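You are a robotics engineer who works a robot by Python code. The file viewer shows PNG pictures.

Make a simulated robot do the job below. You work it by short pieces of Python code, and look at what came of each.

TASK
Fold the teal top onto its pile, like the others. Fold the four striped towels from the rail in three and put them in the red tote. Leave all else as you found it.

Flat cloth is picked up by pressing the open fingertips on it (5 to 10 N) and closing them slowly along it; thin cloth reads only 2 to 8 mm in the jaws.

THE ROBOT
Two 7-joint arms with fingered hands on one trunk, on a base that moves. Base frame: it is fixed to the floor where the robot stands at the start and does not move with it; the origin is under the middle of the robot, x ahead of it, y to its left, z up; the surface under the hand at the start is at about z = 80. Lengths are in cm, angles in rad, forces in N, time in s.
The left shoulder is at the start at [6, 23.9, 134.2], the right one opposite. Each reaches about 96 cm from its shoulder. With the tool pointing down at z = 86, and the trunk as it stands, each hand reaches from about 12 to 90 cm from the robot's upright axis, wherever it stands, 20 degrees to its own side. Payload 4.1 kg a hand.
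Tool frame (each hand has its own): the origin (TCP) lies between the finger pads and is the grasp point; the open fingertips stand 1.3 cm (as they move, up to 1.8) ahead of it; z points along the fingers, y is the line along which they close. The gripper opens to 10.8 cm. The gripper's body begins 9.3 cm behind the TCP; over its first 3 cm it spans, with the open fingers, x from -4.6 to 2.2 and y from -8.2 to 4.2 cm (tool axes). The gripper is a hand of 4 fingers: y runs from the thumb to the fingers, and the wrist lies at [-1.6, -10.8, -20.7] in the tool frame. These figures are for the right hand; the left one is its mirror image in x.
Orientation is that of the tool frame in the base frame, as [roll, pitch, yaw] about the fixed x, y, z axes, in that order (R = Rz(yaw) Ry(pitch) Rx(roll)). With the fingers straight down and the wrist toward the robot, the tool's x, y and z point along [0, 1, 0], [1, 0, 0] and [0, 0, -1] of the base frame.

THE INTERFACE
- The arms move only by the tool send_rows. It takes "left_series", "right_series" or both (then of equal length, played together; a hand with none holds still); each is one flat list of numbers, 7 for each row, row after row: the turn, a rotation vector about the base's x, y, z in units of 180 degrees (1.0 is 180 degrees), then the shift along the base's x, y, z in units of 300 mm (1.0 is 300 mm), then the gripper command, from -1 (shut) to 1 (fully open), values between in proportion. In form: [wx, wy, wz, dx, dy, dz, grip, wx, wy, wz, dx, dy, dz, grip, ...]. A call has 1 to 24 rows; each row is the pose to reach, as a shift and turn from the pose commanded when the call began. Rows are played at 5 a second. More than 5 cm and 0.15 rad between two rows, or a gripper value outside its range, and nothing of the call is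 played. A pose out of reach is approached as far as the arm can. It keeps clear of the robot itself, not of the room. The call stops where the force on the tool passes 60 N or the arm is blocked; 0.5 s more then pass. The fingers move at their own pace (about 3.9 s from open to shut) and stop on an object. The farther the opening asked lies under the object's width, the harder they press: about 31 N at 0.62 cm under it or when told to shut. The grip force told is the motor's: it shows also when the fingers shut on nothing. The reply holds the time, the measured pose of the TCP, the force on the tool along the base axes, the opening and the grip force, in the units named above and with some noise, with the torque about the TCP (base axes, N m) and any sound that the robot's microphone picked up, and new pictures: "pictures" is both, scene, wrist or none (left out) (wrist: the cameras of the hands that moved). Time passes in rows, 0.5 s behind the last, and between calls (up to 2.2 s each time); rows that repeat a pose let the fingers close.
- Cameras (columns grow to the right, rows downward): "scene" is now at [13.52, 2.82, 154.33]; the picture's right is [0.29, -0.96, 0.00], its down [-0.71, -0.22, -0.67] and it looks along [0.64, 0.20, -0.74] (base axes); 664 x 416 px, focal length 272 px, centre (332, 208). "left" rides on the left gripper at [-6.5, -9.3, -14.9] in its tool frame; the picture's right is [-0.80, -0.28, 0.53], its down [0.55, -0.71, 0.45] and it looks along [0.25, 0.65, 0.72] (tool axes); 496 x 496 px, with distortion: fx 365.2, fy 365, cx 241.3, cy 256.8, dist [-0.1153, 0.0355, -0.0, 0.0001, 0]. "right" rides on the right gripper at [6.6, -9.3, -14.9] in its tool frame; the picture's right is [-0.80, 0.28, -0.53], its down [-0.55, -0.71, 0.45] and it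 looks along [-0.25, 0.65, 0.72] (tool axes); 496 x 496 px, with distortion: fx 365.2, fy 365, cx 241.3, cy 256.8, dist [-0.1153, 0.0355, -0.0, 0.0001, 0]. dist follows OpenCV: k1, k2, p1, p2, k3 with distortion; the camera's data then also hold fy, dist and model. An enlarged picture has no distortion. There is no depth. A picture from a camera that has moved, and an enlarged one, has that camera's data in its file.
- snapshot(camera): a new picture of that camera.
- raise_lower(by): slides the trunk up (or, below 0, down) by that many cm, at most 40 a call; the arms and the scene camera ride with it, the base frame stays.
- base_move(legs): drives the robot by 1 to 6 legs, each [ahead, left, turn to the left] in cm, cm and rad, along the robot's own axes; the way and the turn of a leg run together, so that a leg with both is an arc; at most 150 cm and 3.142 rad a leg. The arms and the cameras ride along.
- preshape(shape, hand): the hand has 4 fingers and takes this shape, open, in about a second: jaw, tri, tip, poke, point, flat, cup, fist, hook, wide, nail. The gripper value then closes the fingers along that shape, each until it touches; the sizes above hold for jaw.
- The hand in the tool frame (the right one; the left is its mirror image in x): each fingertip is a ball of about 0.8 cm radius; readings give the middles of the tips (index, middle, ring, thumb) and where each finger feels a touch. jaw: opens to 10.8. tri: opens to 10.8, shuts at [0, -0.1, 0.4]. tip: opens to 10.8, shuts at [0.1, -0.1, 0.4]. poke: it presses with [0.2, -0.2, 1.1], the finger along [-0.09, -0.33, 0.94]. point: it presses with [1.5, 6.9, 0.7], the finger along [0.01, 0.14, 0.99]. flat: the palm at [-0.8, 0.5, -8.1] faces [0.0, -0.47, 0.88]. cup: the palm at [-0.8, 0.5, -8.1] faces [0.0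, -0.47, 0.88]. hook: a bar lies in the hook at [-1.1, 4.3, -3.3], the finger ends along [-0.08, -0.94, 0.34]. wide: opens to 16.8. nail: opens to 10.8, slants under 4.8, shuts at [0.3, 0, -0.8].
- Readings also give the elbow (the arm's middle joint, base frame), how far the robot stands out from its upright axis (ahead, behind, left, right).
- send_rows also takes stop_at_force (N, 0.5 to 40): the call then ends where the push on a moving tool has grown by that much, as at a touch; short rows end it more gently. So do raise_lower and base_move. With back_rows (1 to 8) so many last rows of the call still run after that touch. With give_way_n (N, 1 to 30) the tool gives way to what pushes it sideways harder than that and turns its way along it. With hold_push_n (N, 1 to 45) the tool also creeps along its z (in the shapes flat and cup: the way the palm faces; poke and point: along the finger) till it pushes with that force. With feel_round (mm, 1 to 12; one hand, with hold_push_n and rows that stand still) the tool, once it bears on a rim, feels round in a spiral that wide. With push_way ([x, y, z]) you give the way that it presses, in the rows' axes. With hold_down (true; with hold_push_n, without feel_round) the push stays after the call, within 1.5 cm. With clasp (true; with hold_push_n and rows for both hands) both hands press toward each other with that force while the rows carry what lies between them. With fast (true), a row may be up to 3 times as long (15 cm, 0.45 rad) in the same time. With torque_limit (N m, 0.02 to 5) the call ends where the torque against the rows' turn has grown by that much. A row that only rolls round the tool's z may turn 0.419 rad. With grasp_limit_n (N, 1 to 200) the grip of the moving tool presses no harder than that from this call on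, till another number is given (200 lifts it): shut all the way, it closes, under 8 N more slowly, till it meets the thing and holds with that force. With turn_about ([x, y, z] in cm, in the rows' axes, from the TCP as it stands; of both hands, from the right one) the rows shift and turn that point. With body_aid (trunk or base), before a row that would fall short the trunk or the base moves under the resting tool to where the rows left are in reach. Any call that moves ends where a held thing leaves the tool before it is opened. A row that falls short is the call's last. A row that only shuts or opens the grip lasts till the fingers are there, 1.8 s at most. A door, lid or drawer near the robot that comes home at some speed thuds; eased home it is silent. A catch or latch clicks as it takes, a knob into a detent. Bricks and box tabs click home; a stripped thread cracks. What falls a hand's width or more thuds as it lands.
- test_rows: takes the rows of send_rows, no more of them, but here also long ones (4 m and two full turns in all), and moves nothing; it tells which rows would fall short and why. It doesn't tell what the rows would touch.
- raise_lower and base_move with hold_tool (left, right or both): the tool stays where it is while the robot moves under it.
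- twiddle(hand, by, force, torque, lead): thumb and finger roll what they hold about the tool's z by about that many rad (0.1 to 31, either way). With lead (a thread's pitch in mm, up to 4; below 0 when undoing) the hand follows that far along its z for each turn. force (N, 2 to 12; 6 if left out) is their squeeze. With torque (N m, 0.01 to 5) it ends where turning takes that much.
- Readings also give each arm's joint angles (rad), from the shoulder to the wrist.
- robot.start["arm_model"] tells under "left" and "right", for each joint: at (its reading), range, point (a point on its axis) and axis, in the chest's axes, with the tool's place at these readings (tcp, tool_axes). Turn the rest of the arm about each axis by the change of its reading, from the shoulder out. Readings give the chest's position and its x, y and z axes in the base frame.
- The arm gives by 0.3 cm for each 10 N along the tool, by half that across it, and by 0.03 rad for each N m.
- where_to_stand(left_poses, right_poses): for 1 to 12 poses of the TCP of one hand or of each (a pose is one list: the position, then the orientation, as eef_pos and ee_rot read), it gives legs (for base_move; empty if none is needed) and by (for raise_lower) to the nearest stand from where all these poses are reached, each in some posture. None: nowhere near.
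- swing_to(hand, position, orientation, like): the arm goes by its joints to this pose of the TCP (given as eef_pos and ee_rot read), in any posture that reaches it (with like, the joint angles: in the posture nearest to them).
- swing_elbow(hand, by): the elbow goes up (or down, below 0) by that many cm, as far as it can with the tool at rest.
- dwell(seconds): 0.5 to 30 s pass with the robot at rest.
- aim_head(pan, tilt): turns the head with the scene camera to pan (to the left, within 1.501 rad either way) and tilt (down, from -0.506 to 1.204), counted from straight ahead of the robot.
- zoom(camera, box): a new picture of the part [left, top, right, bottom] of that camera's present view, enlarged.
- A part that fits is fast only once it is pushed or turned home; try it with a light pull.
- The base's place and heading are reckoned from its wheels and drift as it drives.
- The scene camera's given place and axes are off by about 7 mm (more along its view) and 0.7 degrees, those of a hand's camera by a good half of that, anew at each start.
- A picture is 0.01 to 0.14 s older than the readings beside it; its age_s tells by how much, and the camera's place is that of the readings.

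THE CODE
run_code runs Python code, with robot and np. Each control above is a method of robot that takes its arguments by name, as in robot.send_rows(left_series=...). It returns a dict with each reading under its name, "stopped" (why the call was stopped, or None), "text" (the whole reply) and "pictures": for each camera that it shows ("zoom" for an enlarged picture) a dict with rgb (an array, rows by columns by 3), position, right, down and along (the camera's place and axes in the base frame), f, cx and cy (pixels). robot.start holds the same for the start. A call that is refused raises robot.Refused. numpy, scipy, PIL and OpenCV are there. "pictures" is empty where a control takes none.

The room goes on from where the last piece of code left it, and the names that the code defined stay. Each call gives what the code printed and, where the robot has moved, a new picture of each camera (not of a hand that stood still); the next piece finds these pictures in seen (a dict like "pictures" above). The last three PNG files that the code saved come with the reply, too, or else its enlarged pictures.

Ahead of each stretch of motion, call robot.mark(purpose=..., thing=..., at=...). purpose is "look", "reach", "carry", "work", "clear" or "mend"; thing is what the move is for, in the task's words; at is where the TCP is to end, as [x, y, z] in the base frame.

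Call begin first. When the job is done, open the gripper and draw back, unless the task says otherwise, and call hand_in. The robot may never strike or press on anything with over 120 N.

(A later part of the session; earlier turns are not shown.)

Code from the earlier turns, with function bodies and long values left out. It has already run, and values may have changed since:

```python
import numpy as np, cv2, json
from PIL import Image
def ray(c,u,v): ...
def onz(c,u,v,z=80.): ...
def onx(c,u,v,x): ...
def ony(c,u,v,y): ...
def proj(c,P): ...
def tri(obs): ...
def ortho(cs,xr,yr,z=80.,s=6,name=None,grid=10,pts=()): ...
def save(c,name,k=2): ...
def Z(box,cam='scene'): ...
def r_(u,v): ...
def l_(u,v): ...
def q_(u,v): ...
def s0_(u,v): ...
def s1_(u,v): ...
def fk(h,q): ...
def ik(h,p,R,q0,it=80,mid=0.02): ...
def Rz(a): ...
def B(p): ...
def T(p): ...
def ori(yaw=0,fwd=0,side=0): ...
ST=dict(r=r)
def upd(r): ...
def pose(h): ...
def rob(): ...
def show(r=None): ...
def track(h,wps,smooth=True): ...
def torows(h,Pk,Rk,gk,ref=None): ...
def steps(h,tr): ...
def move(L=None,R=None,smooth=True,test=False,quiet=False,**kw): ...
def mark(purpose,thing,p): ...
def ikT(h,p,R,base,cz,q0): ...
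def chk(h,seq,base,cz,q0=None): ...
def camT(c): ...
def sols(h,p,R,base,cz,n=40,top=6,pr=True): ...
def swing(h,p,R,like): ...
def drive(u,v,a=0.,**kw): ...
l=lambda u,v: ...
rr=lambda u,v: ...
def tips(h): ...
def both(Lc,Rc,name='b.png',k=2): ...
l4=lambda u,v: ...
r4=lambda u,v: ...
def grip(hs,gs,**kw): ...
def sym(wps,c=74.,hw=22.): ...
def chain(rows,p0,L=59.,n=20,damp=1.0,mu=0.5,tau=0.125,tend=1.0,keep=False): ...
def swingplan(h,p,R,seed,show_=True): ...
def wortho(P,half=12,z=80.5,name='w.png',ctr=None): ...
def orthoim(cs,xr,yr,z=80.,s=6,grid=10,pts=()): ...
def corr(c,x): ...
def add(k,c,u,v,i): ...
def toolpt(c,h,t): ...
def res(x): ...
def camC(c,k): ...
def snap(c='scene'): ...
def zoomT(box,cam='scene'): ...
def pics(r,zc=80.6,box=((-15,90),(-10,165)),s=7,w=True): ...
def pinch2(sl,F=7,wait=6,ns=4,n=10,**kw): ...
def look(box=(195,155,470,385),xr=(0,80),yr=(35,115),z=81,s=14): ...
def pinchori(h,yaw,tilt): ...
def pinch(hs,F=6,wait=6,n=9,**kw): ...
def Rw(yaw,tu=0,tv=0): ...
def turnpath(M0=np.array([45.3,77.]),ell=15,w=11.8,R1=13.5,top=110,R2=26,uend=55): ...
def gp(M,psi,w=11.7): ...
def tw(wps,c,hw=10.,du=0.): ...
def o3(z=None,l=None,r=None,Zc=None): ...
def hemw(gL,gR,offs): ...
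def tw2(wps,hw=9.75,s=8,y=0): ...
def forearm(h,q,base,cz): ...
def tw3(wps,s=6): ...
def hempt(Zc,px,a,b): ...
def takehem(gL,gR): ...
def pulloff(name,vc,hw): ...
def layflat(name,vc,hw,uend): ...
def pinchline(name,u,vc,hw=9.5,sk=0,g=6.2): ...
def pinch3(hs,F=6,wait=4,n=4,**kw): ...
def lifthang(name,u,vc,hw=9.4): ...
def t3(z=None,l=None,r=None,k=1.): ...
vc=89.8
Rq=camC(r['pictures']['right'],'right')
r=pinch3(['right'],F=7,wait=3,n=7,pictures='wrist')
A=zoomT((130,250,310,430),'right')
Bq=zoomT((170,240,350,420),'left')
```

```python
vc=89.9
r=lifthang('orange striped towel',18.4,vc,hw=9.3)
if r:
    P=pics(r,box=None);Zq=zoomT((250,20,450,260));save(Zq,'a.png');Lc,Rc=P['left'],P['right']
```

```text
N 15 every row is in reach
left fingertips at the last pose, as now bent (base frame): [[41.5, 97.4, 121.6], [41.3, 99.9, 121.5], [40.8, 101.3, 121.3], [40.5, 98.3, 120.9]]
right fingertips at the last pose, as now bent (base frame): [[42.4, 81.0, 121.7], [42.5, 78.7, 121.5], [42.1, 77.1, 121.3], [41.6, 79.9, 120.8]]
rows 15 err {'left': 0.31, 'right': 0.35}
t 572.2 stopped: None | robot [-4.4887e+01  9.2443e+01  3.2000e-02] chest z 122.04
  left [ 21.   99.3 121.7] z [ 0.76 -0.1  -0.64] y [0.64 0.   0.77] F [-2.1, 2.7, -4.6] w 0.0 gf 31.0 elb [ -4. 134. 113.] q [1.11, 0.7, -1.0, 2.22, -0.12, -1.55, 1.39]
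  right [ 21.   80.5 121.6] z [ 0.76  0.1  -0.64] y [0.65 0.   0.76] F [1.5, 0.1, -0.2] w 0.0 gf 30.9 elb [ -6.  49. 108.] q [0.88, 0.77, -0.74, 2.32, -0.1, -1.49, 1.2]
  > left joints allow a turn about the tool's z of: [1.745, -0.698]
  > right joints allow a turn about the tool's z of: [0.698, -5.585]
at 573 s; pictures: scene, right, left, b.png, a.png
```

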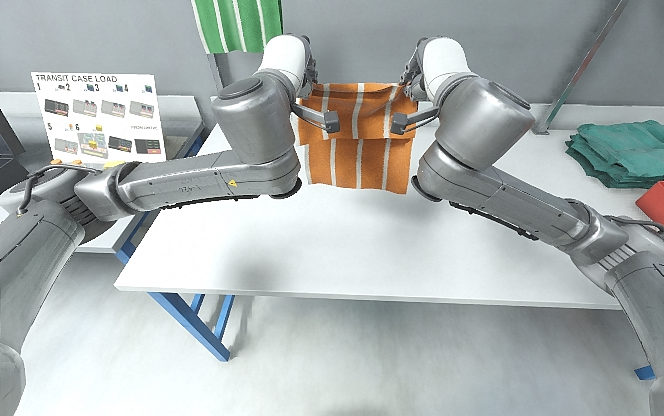

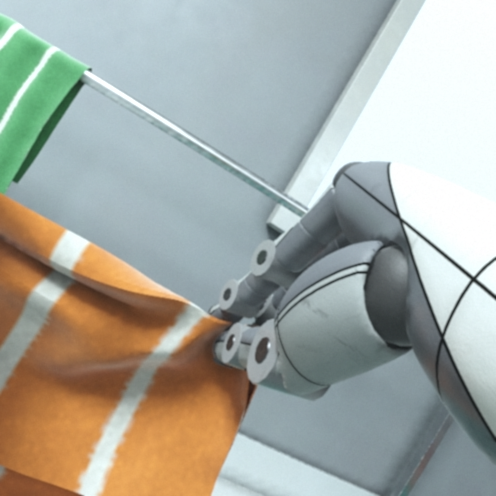

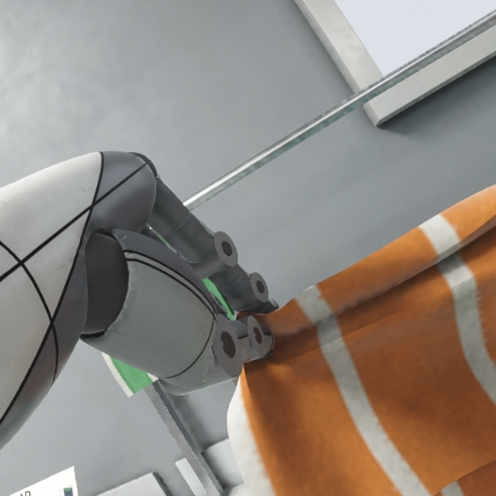

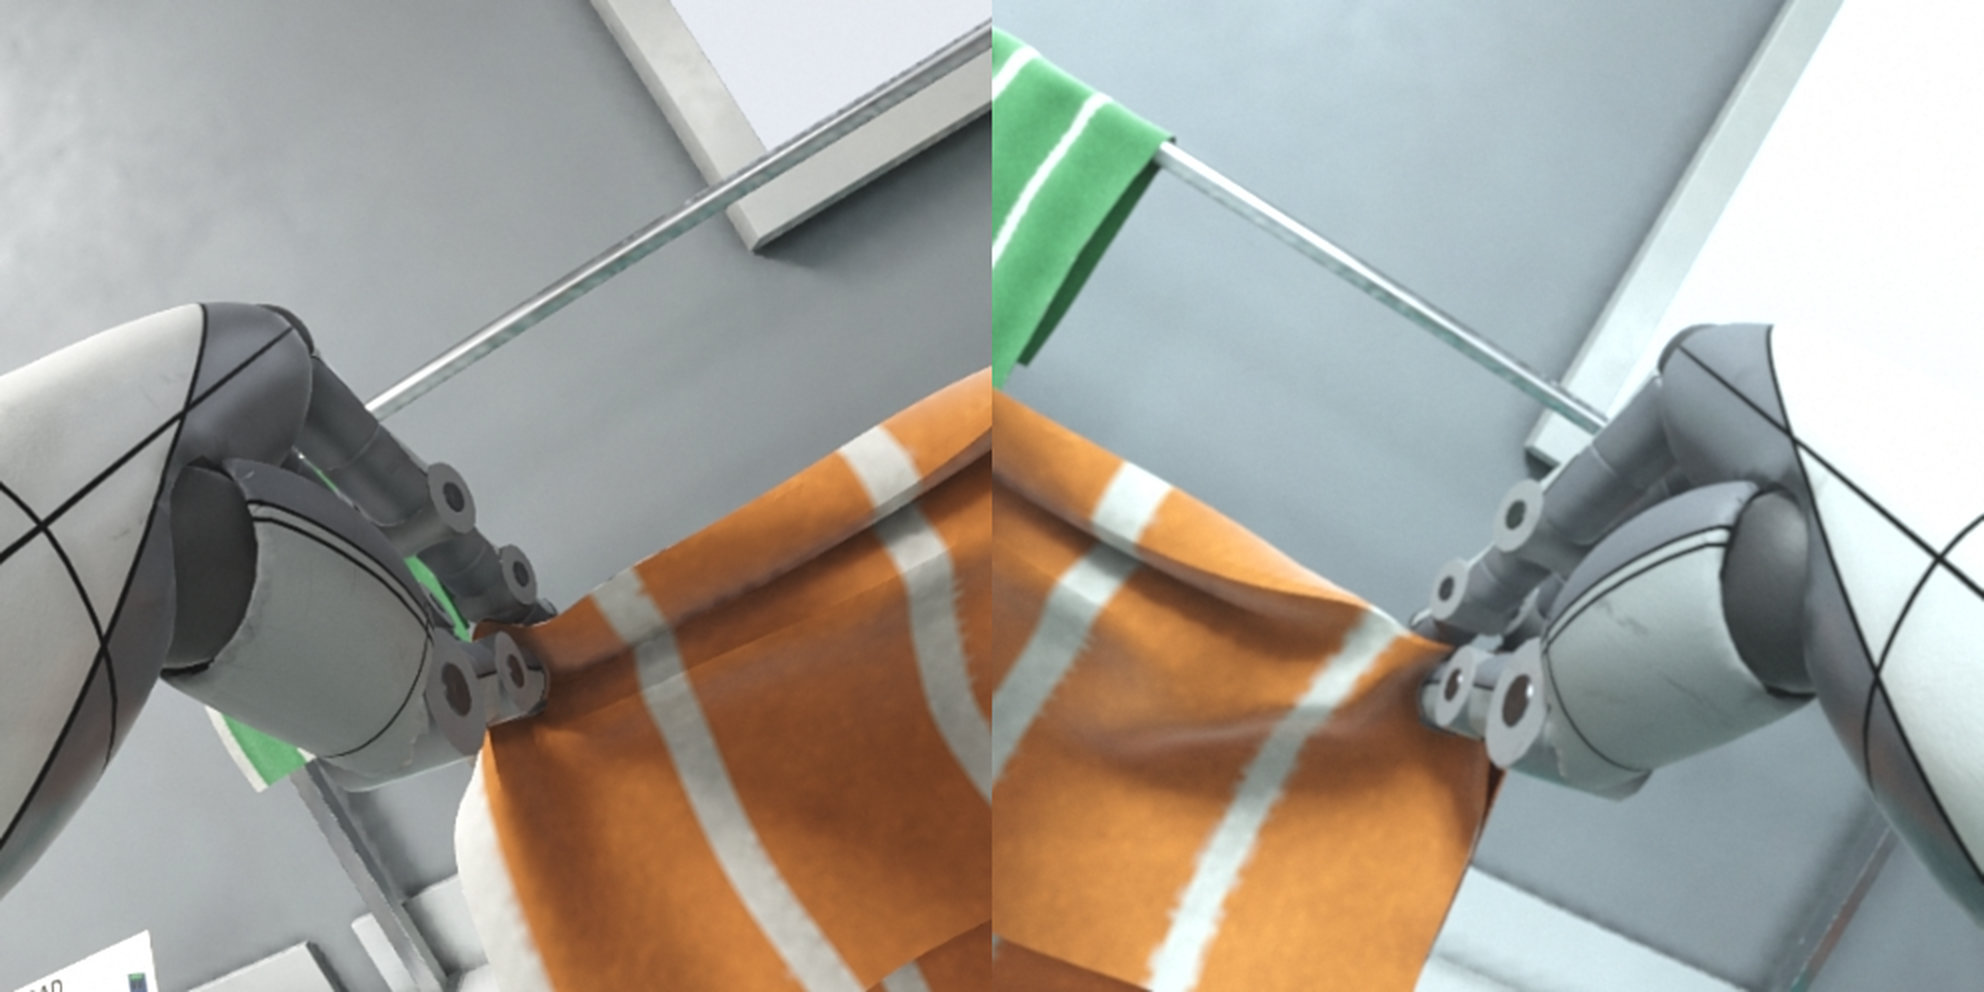

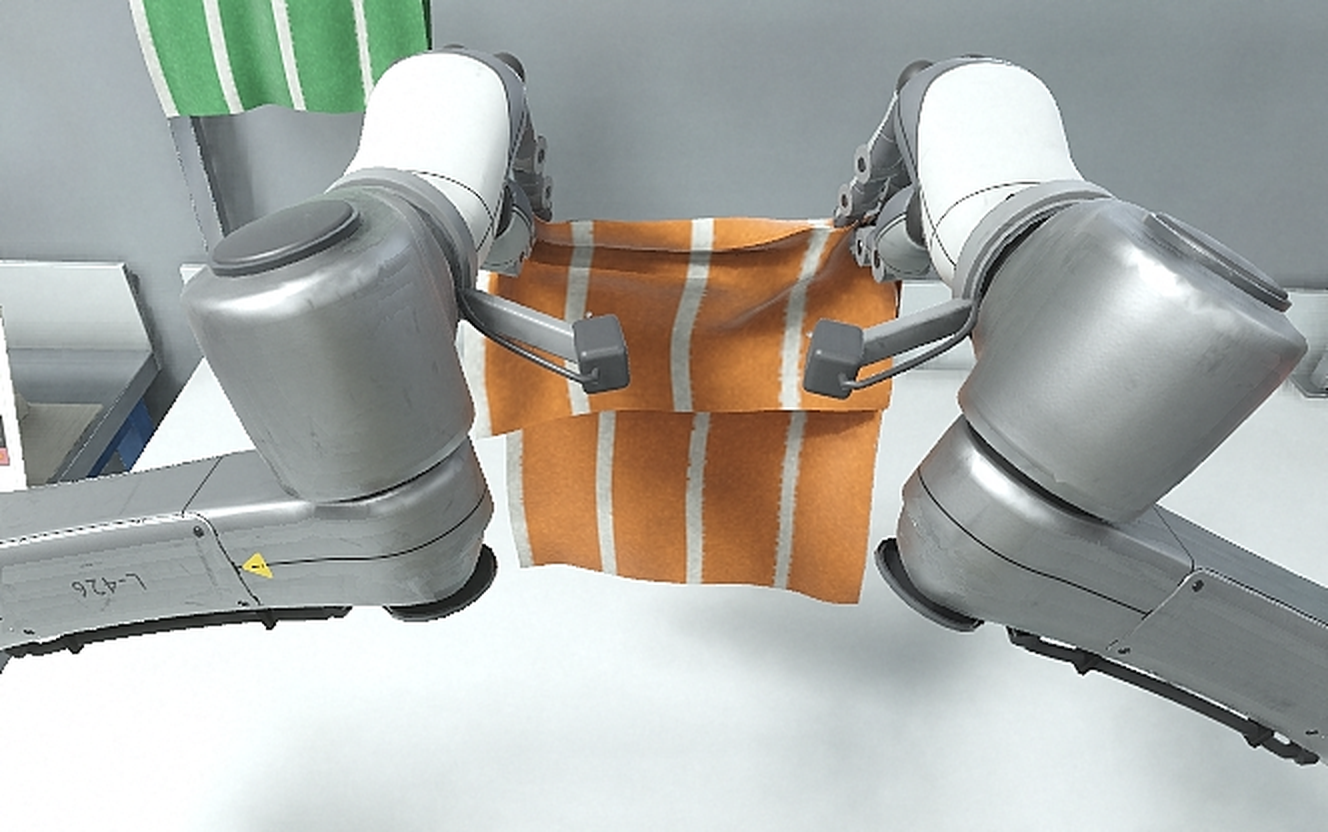

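```python
for nm,px in [('flapL',(478,438)),('flap2',(582,414)),('flap3',(683,411)),('flap4',(790,410)),('flapR',(888,408)),('tailL',(521,567)),('t2',(608,573)),('t3',(695,583)),('t4',(782,587)),('tailR',(859,603)),('topL',(583,221)),('topR',(820,220))]:
    print(nm,[onx(Zq,px[0]/2,px[1]/2,u).round(1).tolist() for u in (20.5,22)])
print(o3((582,414),(875,985),None,Zq))
r=drive(-44.5,-26,0.)
S=snap();Image.fromarray(orthoim([S],(-5,45),(-58,4),z=88.9,s=16,grid=5)).save('o.png')
Zq=zoomT((230,60,440,300));save(Zq,'a.png')
```

```text
flapL [[20.5, 102.7, 108.1], [22.0, 103.0, 107.1]]
flap2 [[20.5, 96.1, 110.1], [22.0, 96.1, 109.1]]
flap3 [[20.5, 89.8, 110.5], [22.0, 89.7, 109.5]]
flap4 [[20.5, 83.3, 110.8], [22.0, 83.0, 109.8]]
flapR [[20.5, 77.4, 111.1], [22.0, 77.0, 110.2]]
tailL [[20.5, 100.5, 97.3], [22.0, 100.7, 96.0]]
t2 [[20.5, 94.3, 97.0], [22.0, 94.3, 95.6]]
t3 [[20.5, 88.0, 96.3], [22.0, 87.8, 94.9]]
t4 [[20.5, 81.7, 96.2], [22.0, 81.3, 94.8]]
tailR [[20.5, 75.8, 94.8], [22.0, 75.3, 93.4]]
topL [[20.5, 95.9, 121.8], [22.0, 96.0, 121.2]]
topR [[20.5, 83.5, 122.2], [22.0, 83.2, 121.6]]
(array([ 18.75,  95.47, 111.27]), [0.48, 0.48])
t 580.6 stopped: None | robot [-4.4397e+01 -2.4787e+01 -1.7000e-02] chest z 122.04
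  left [ 22.1 -21.2 121.6] z [ 0.76 -0.14 -0.64] y [ 0.64 -0.03  0.77] F [1.2, 0.4, -2.2] w 0.0 gf 31.5 elb [ -2.  14. 113.] q [1.11, 0.7, -1.0, 2.22, -0.12, -1.55, 1.39]
  right [ 21.2 -39.9 121.6] z [ 0.76  0.07 -0.64] y [ 0.64 -0.03  0.76] F [2.1, 0.1, -0.2] w 0.0 gf 31.1 elb [ -8. -70. 108.] q [0.88, 0.77, -0.74, 2.32, -0.1, -1.49, 1.2]
at 581 s; pictures: scene, right, left, o.png, a.png
```

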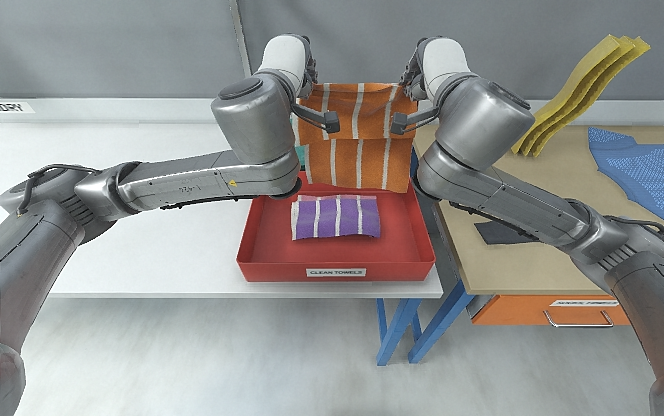

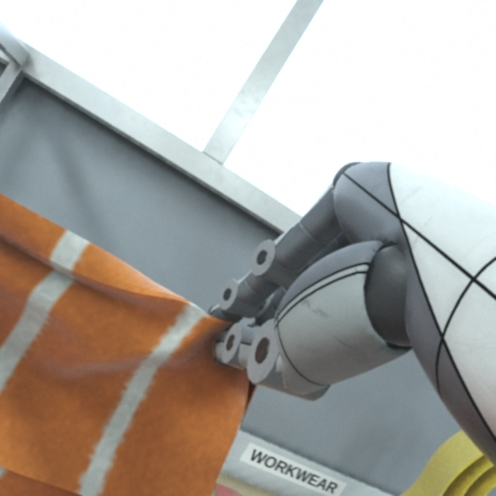

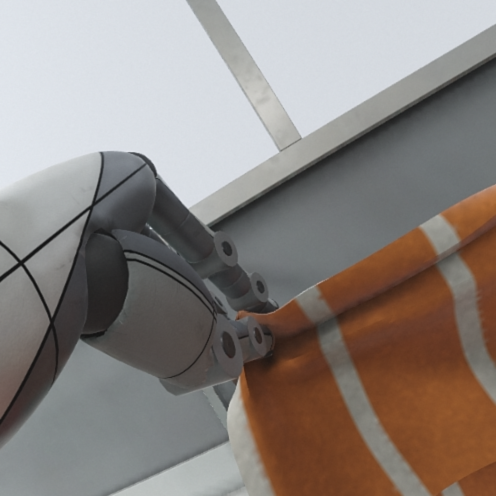

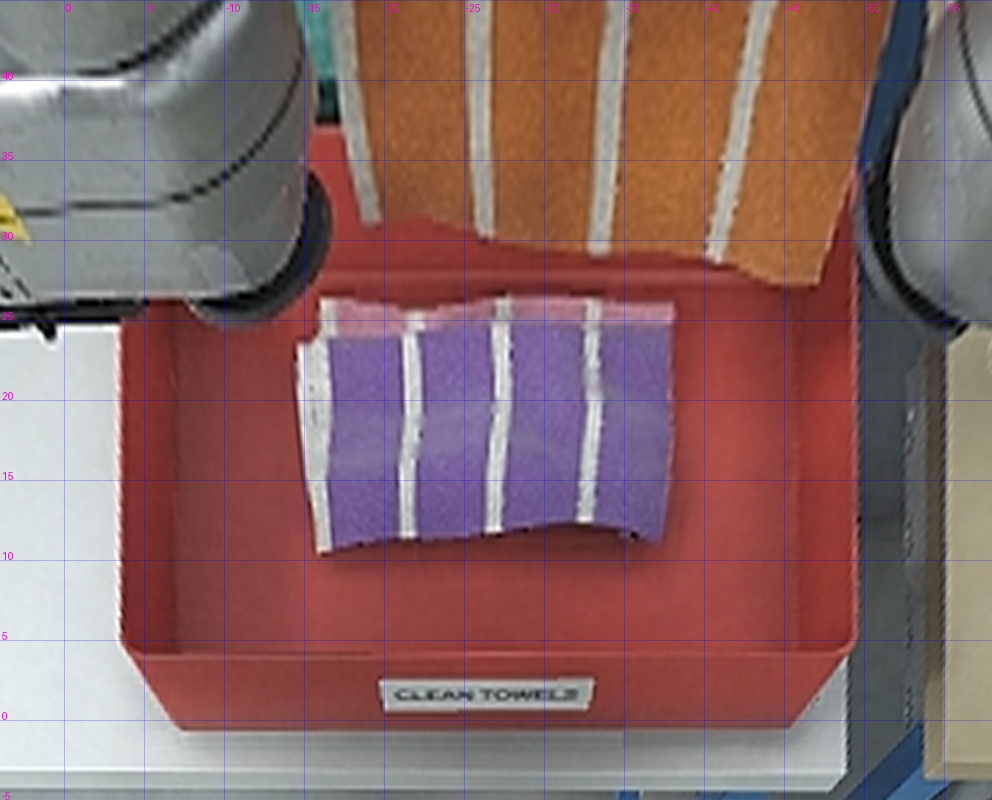

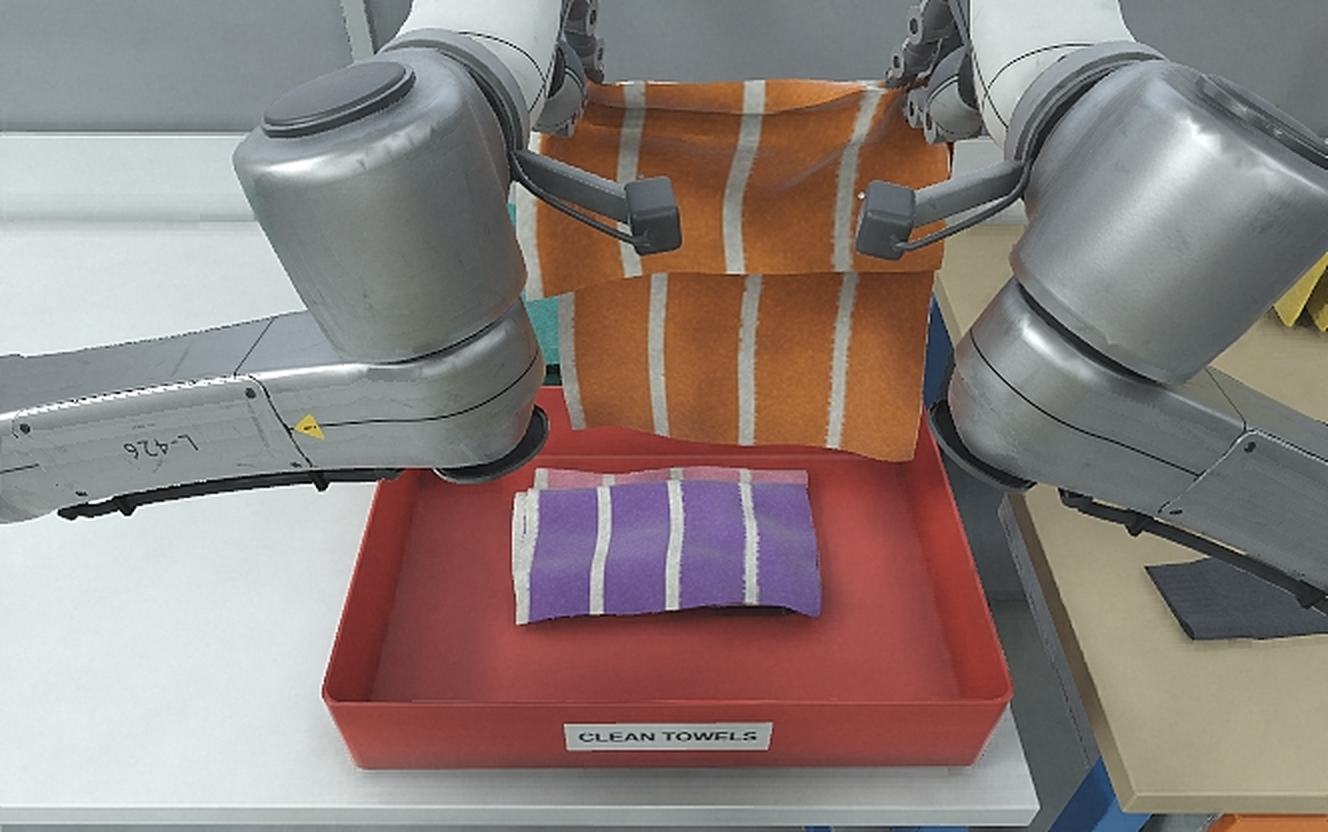

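```python
vc=-26.7;hw=9.3
def sk3(wps,vc,hw):
    "wps: (rows,u,z,fwd,opening,du(left-right),dz(right-left))"
    return tw3([(n,(u+a/2,vc+hw,z-b/2),(u-a/2,vc-hw,z+b/2),f,g) for n,u,z,f,g,a,b in wps])
mark('work','orange striped towel',(20.2,vc,86.6))
W=sk3([(7,12.5,112.7,42,None,0,1.6),(4,16.5,110.2,37,None,0,1.6),(4,22.5,107.3,30,None,0,1.6),(5,29.8,101.7,22,None,0,1.6),(3,31.2,97.2,17,None,0,1.5)],vc,hw)
r=move(**W,test=True)
if 'every row' in r['text']:
    r=move(**W,pictures='both');P=pics(r,box=None)
    Za=look((225,130,445,290),xr=(0,45),yr=(-52,-2),z=84,s=16)
```

```text
N 23 every row is in reach
left fingertips at the last pose, as now bent (base frame): [[57.8, -18.5, 96.2], [57.5, -16.1, 96.1], [57.0, -14.7, 96.1], [56.5, -17.7, 96.0]]
right fingertips at the last pose, as now bent (base frame): [[58.6, -34.9, 97.7], [58.6, -37.2, 97.5], [58.2, -38.8, 97.6], [57.5, -36.0, 97.4]]
rows 23 err {'left': 0.06, 'right': 0.03}
t 586.3 stopped: None | robot [-4.4397e+01 -2.4787e+01 -1.7000e-02] chest z 122.04
  left [ 31.1 -17.4  96.4] z [ 0.29 -0.1  -0.95] y [ 0.96 -0.    0.29] F [1.5, 2.2, -1.7] w 0.0 gf 30.9 elb [ -4.  14. 107.] q [0.94, 0.65, -1.03, 1.77, 0.26, -1.24, 1.33]
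  right [ 31.2 -36.   97.9] z [ 0.29  0.1  -0.95] y [0.96 0.   0.29] F [1.1, -1.4, -0.8] w 0.0 gf 31.3 elb [ -7. -64. 104.] q [0.86, 0.59, -0.84, 1.78, 0.27, -1.27, 1.13]
  > left joints allow a turn about the tool's z of: [1.047, -0.873]
  > right joints allow a turn about the tool's z of: [0.873, -3.84]
at 587 s; pictures: scene, right, left, b.png, a.png, o.png
```

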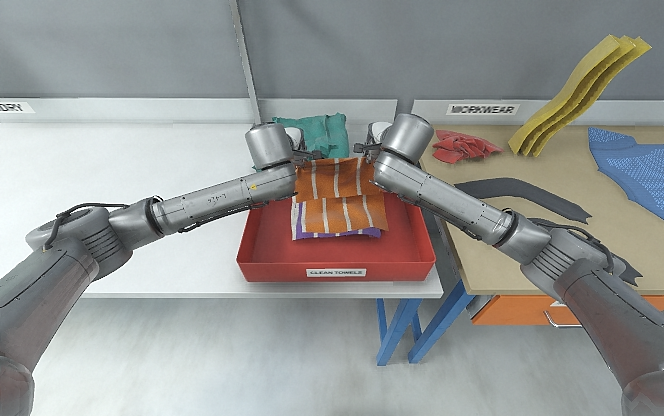

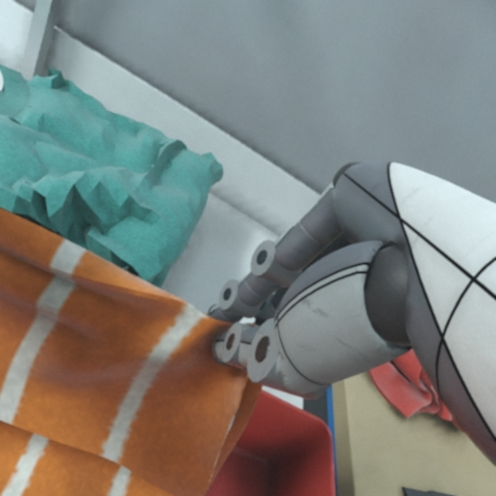

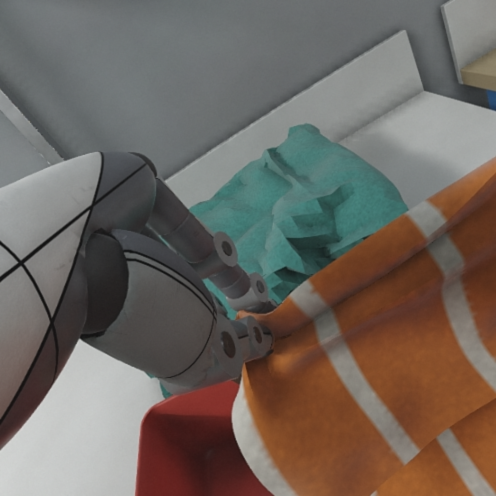

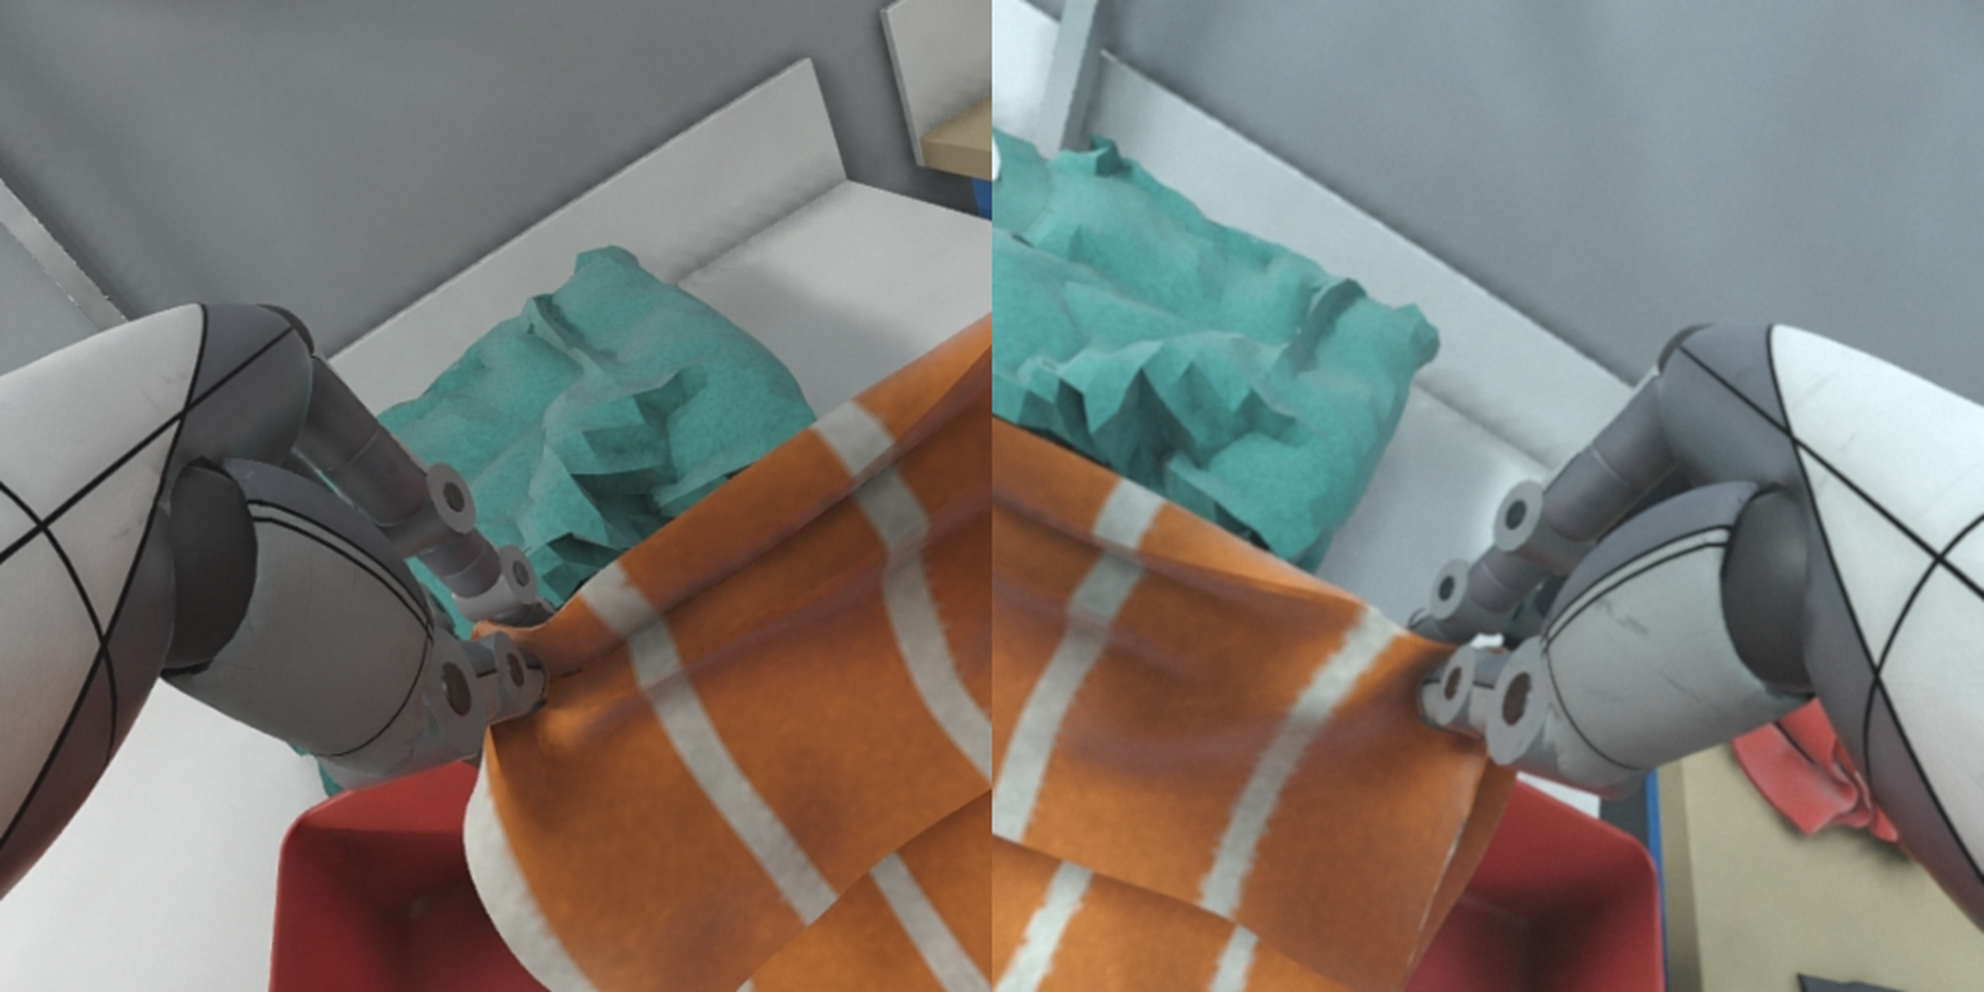

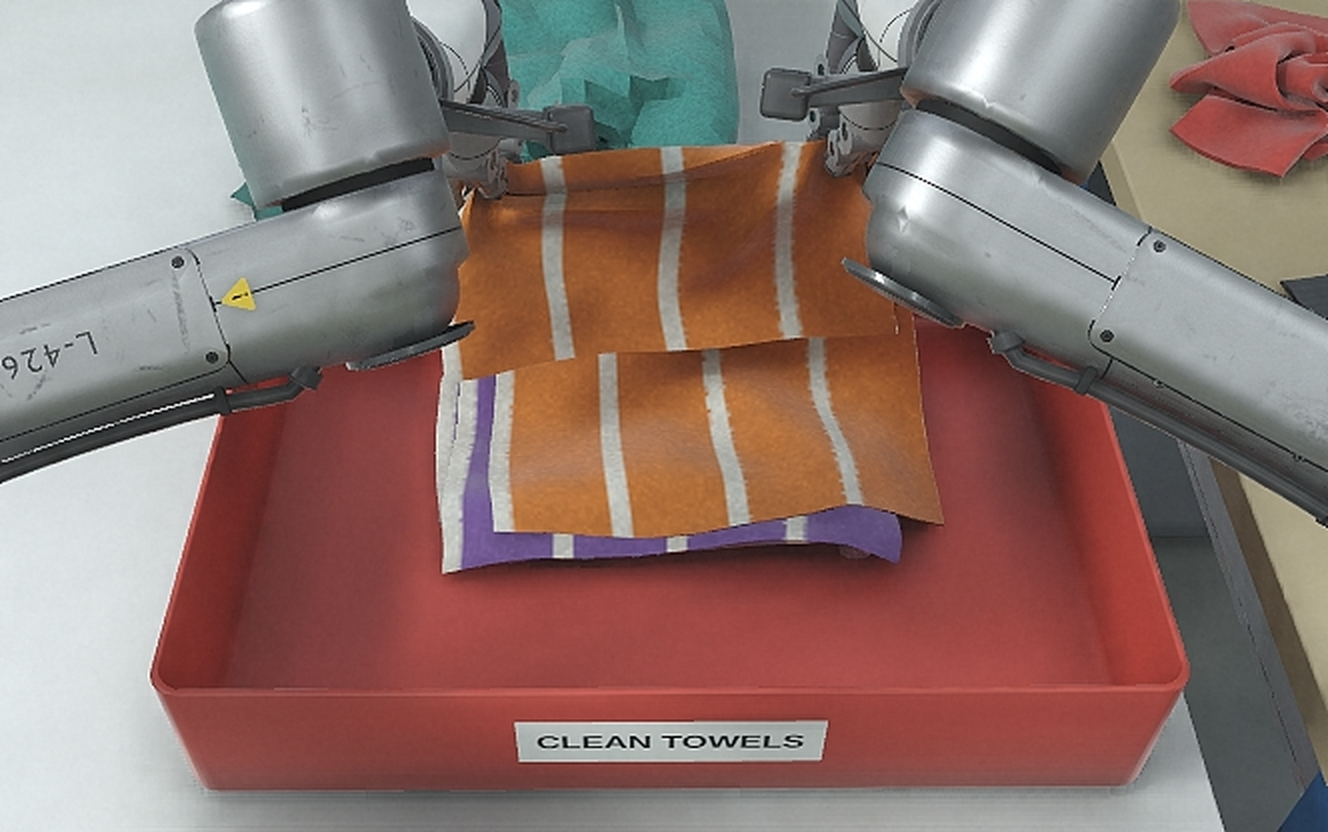

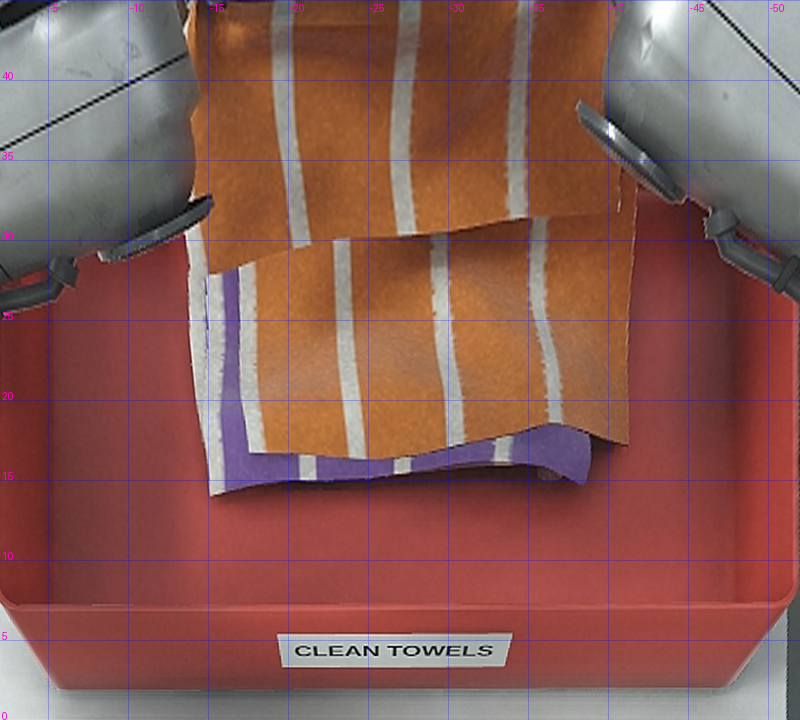

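```python
vc=-28.7
W=sk3([(3,31.0,95.2,15,None,0,1.0),(4,26.4,90.8,12,None,0,0.6),(5,20.6,86.8,10,None,0,0.2)],vc,hw)
r=move(**W,test=True)
if 'every row' in r['text']:
    r=move(**W,pictures='both');P=pics(r,box=None)
    Za=look((225,130,445,290),xr=(0,45),yr=(-52,-2),z=85,s=16)
```

```text
N 12 every row is in reach
left fingertips at the last pose, as now bent (base frame): [[47.3, -21.1, 86.4], [47.0, -18.7, 86.3], [46.5, -17.3, 86.4], [46.1, -20.2, 86.4]]
right fingertips at the last pose, as now bent (base frame): [[48.1, -37.5, 86.6], [48.1, -39.8, 86.4], [47.7, -41.4, 86.6], [47.0, -38.6, 86.5]]
rows 12 err {'left': 0.02, 'right': 0.02}
t 589.9 stopped: None | robot [-4.4397e+01 -2.4787e+01 -1.7000e-02] chest z 122.04
  left [ 20.6 -19.4  86.7] z [ 0.18 -0.11 -0.98] y [0.98 0.01 0.18] F [0.5, 2.2, 1.0] w 0.0 gf 30.4 elb [ -8.  15. 100.] q [0.76, 0.61, -1.12, 1.93, 0.15, -1.36, 1.44]
  right [ 20.6 -38.   86.9] z [ 0.17  0.11 -0.98] y [ 0.98 -0.01  0.17] F [1.0, -0.5, -0.7] w 0.0 gf 31.3 elb [-14. -68.  97.] q [0.6, 0.64, -0.89, 1.97, 0.17, -1.31, 1.2]
  > left joints allow a turn about the tool's z of: [1.222, -1.571]
  > right joints allow a turn about the tool's z of: [0.873, -1.222]
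at 590 s; pictures: scene, right, left, b.png, a.png, o.png
```

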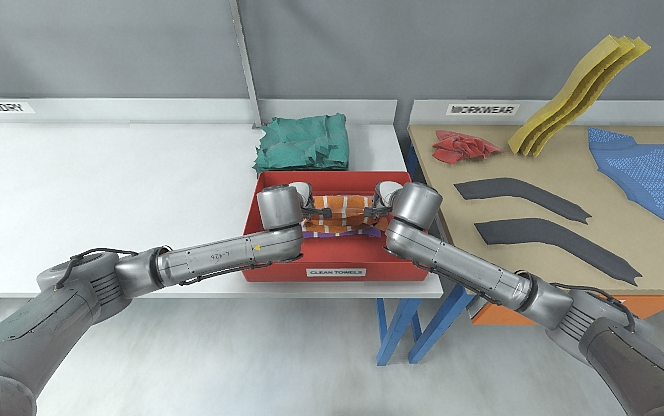

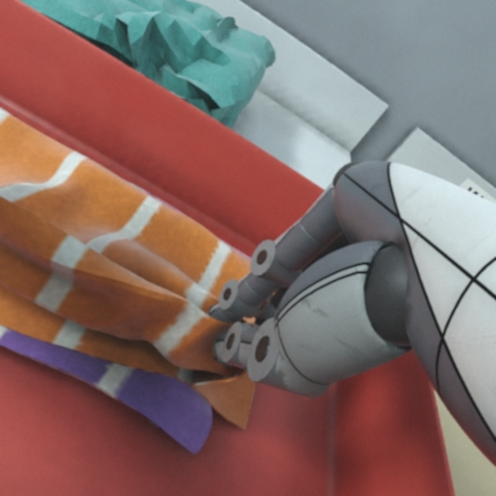

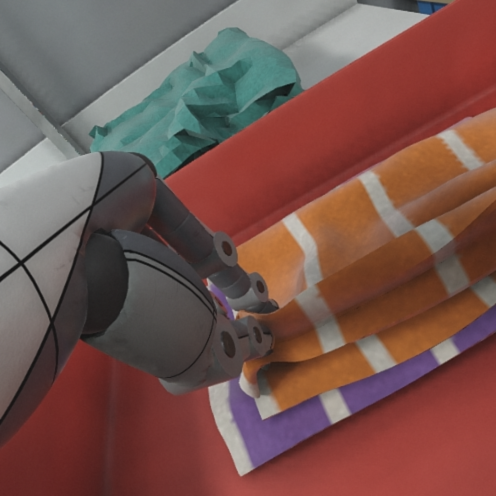

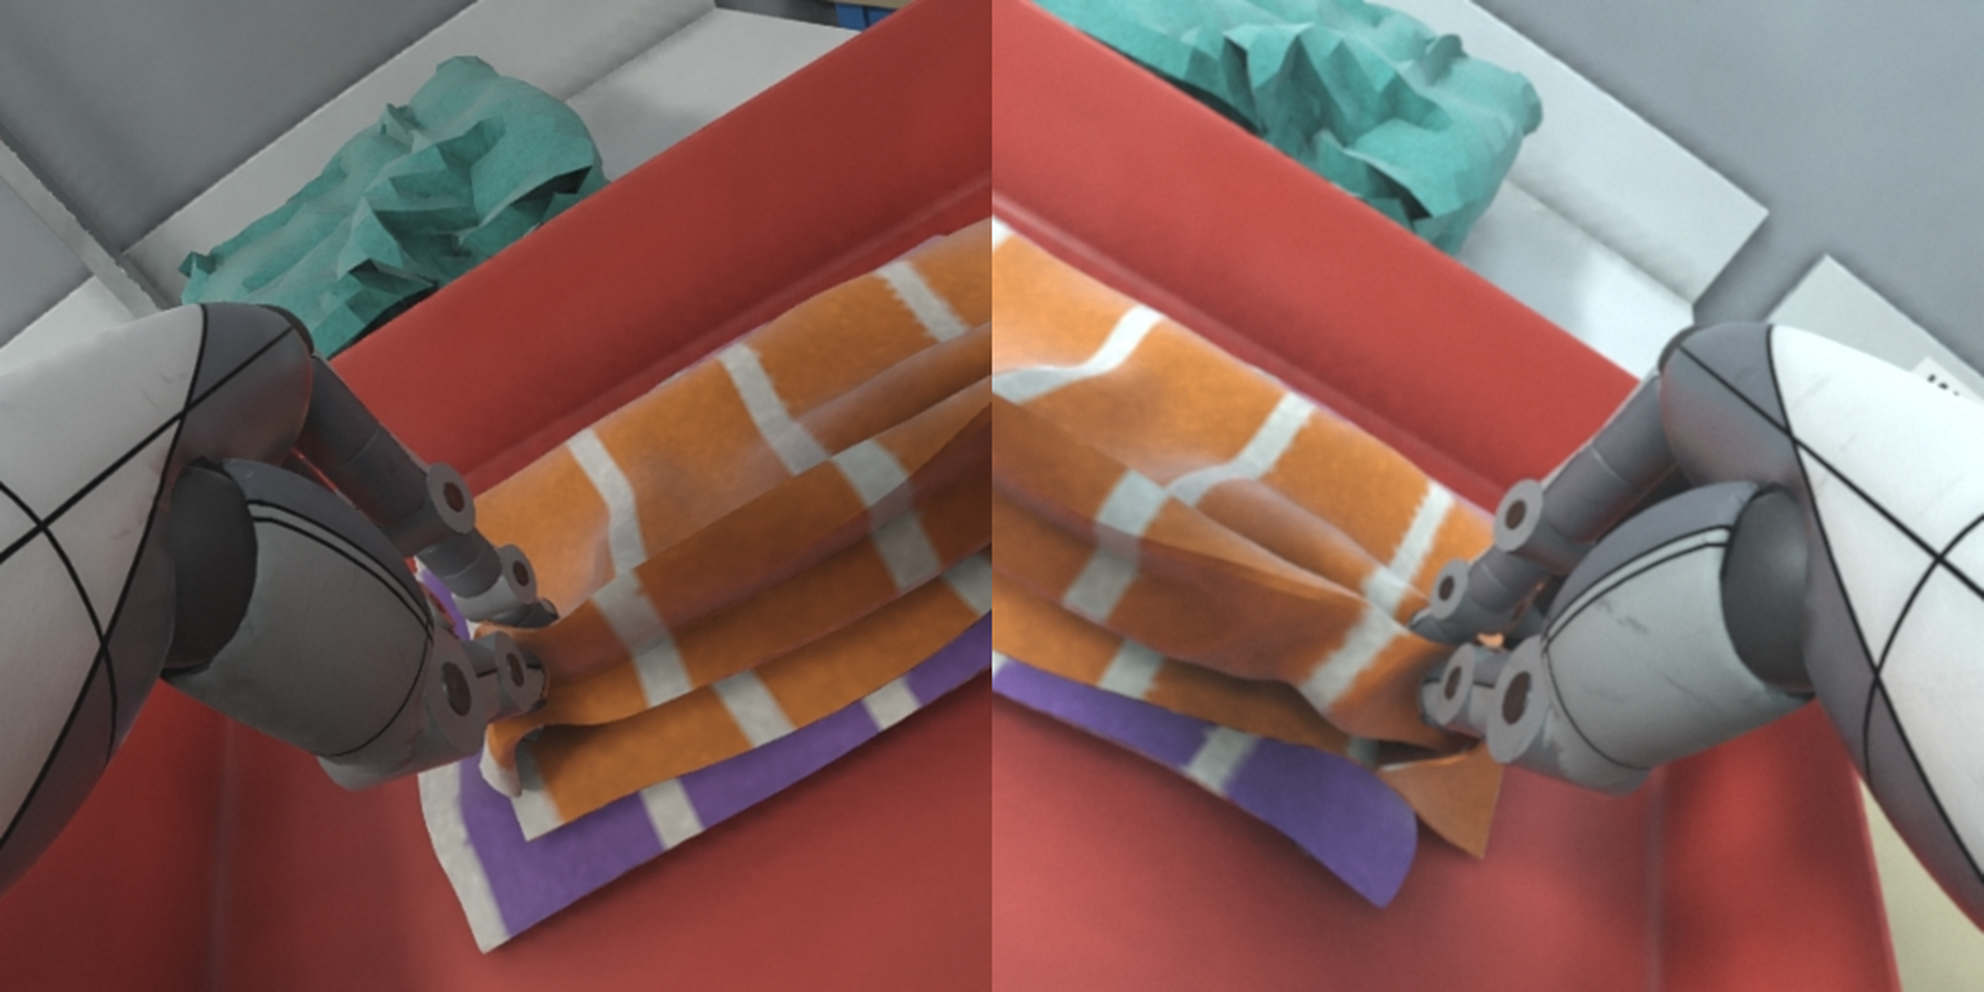

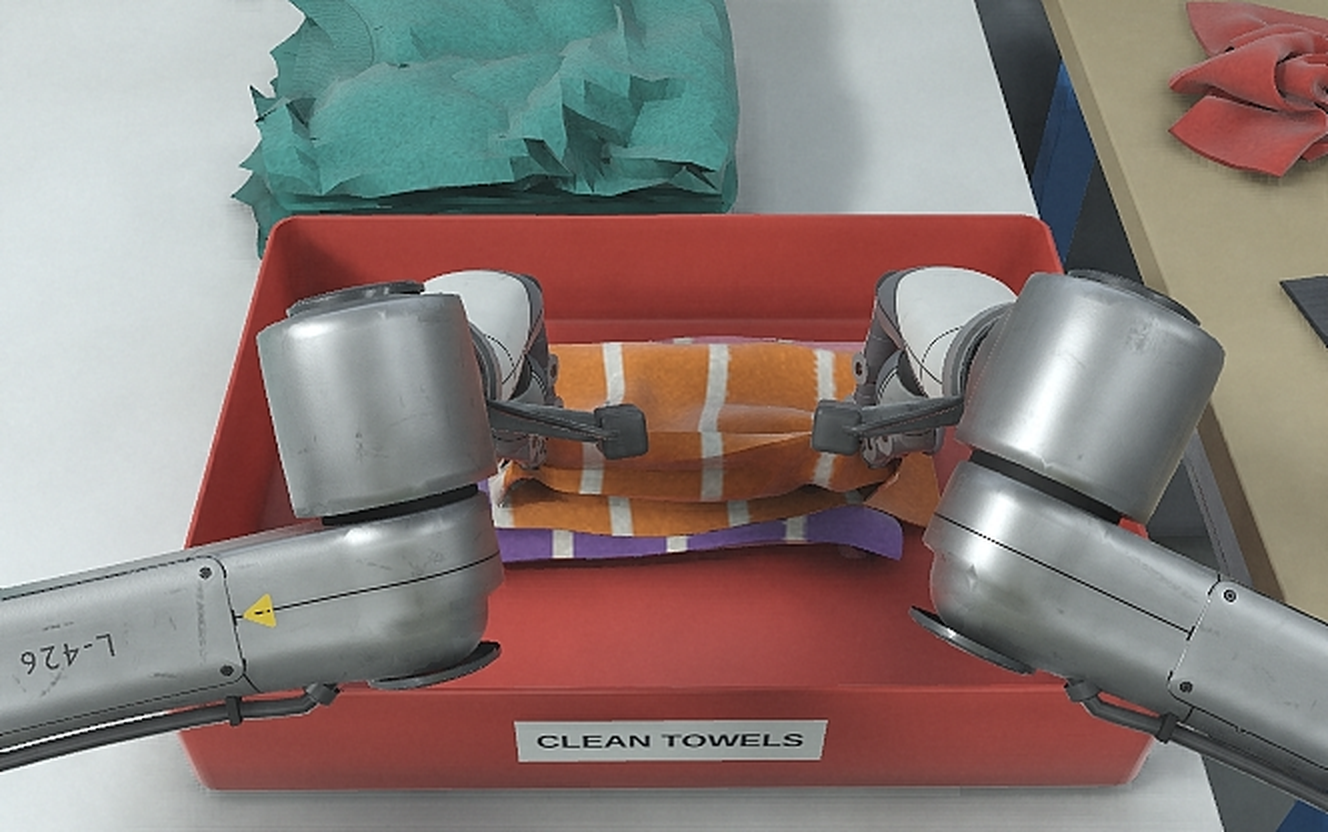

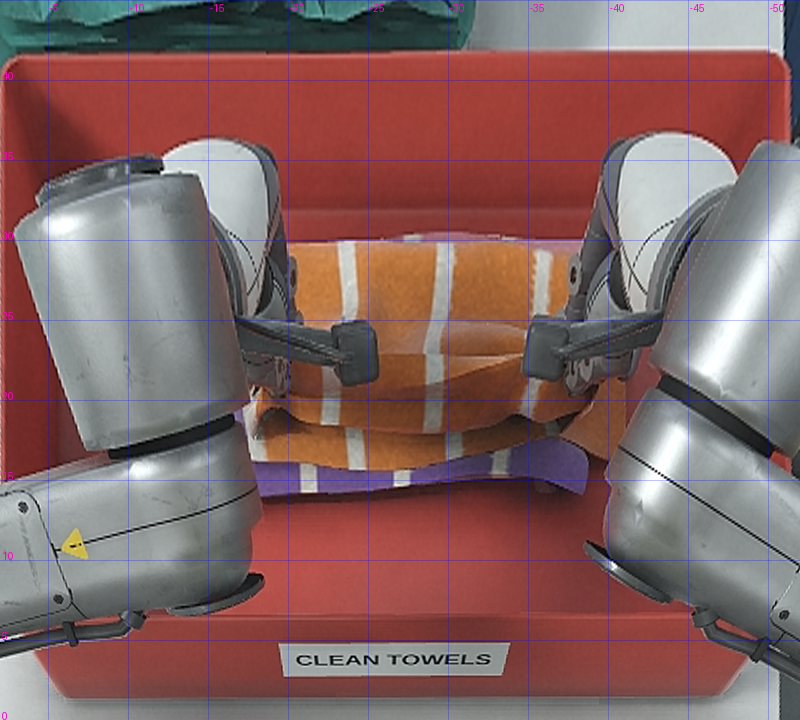

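```python
mark('clear','orange striped towel',(13,vc,97))
W=tw2([(5,18.4,vc,86.8,10,2.6),(6,13.8,vc,87.4,9,3.2),(4,13,vc,97,14,4.0,0,10.5,7)],hw=hw,s=6)
r=move(**W,test=True)
if 'every row' in r['text']:
    r=move(**W,pictures='both');P=pics(r,box=None)
    Za=look((225,130,445,290),xr=(0,45),yr=(-52,-2),z=85,s=16)
```

```text
N 15 every row is in reach
left fingertips at the last pose, as now bent (base frame): [[39.7, -20.3, 96.7], [39.4, -17.9, 96.6], [38.9, -16.5, 96.6], [38.5, -19.4, 96.7]]
right fingertips at the last pose, as now bent (base frame): [[40.6, -39.1, 96.7], [40.6, -41.4, 96.5], [40.2, -42.9, 96.6], [39.5, -40.2, 96.5]]
rows 15 err {'left': 0.08, 'right': 0.08}
t 593.5 stopped: None | robot [-4.4397e+01 -2.4787e+01 -1.7000e-02] chest z 122.0
  left [ 12.9 -18.2  97. ] z [ 0.24 -0.12 -0.96] y [0.97 0.   0.24] F [2.5, 1.2, -2.4] w 3.89 gf 0.0 elb [ -8.  17. 103.] q [0.79, 0.7, -1.07, 2.33, 0.17, -1.66, 1.48]
  right [ 13.  -39.2  97.1] z [ 0.24  0.12 -0.96] y [0.97 0.   0.24] F [1.4, 0.3, -2.0] w 3.98 gf 0.0 elb [-15. -71.  99.] q [0.59, 0.74, -0.83, 2.36, 0.19, -1.57, 1.24]
  > left joints allow a turn about the tool's z of: [5.585, -0.349]
  > right joints allow a turn about the tool's z of: [0.524, -4.712]
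at 594 s; pictures: scene, right, left, b.png, a.png, o.png
```

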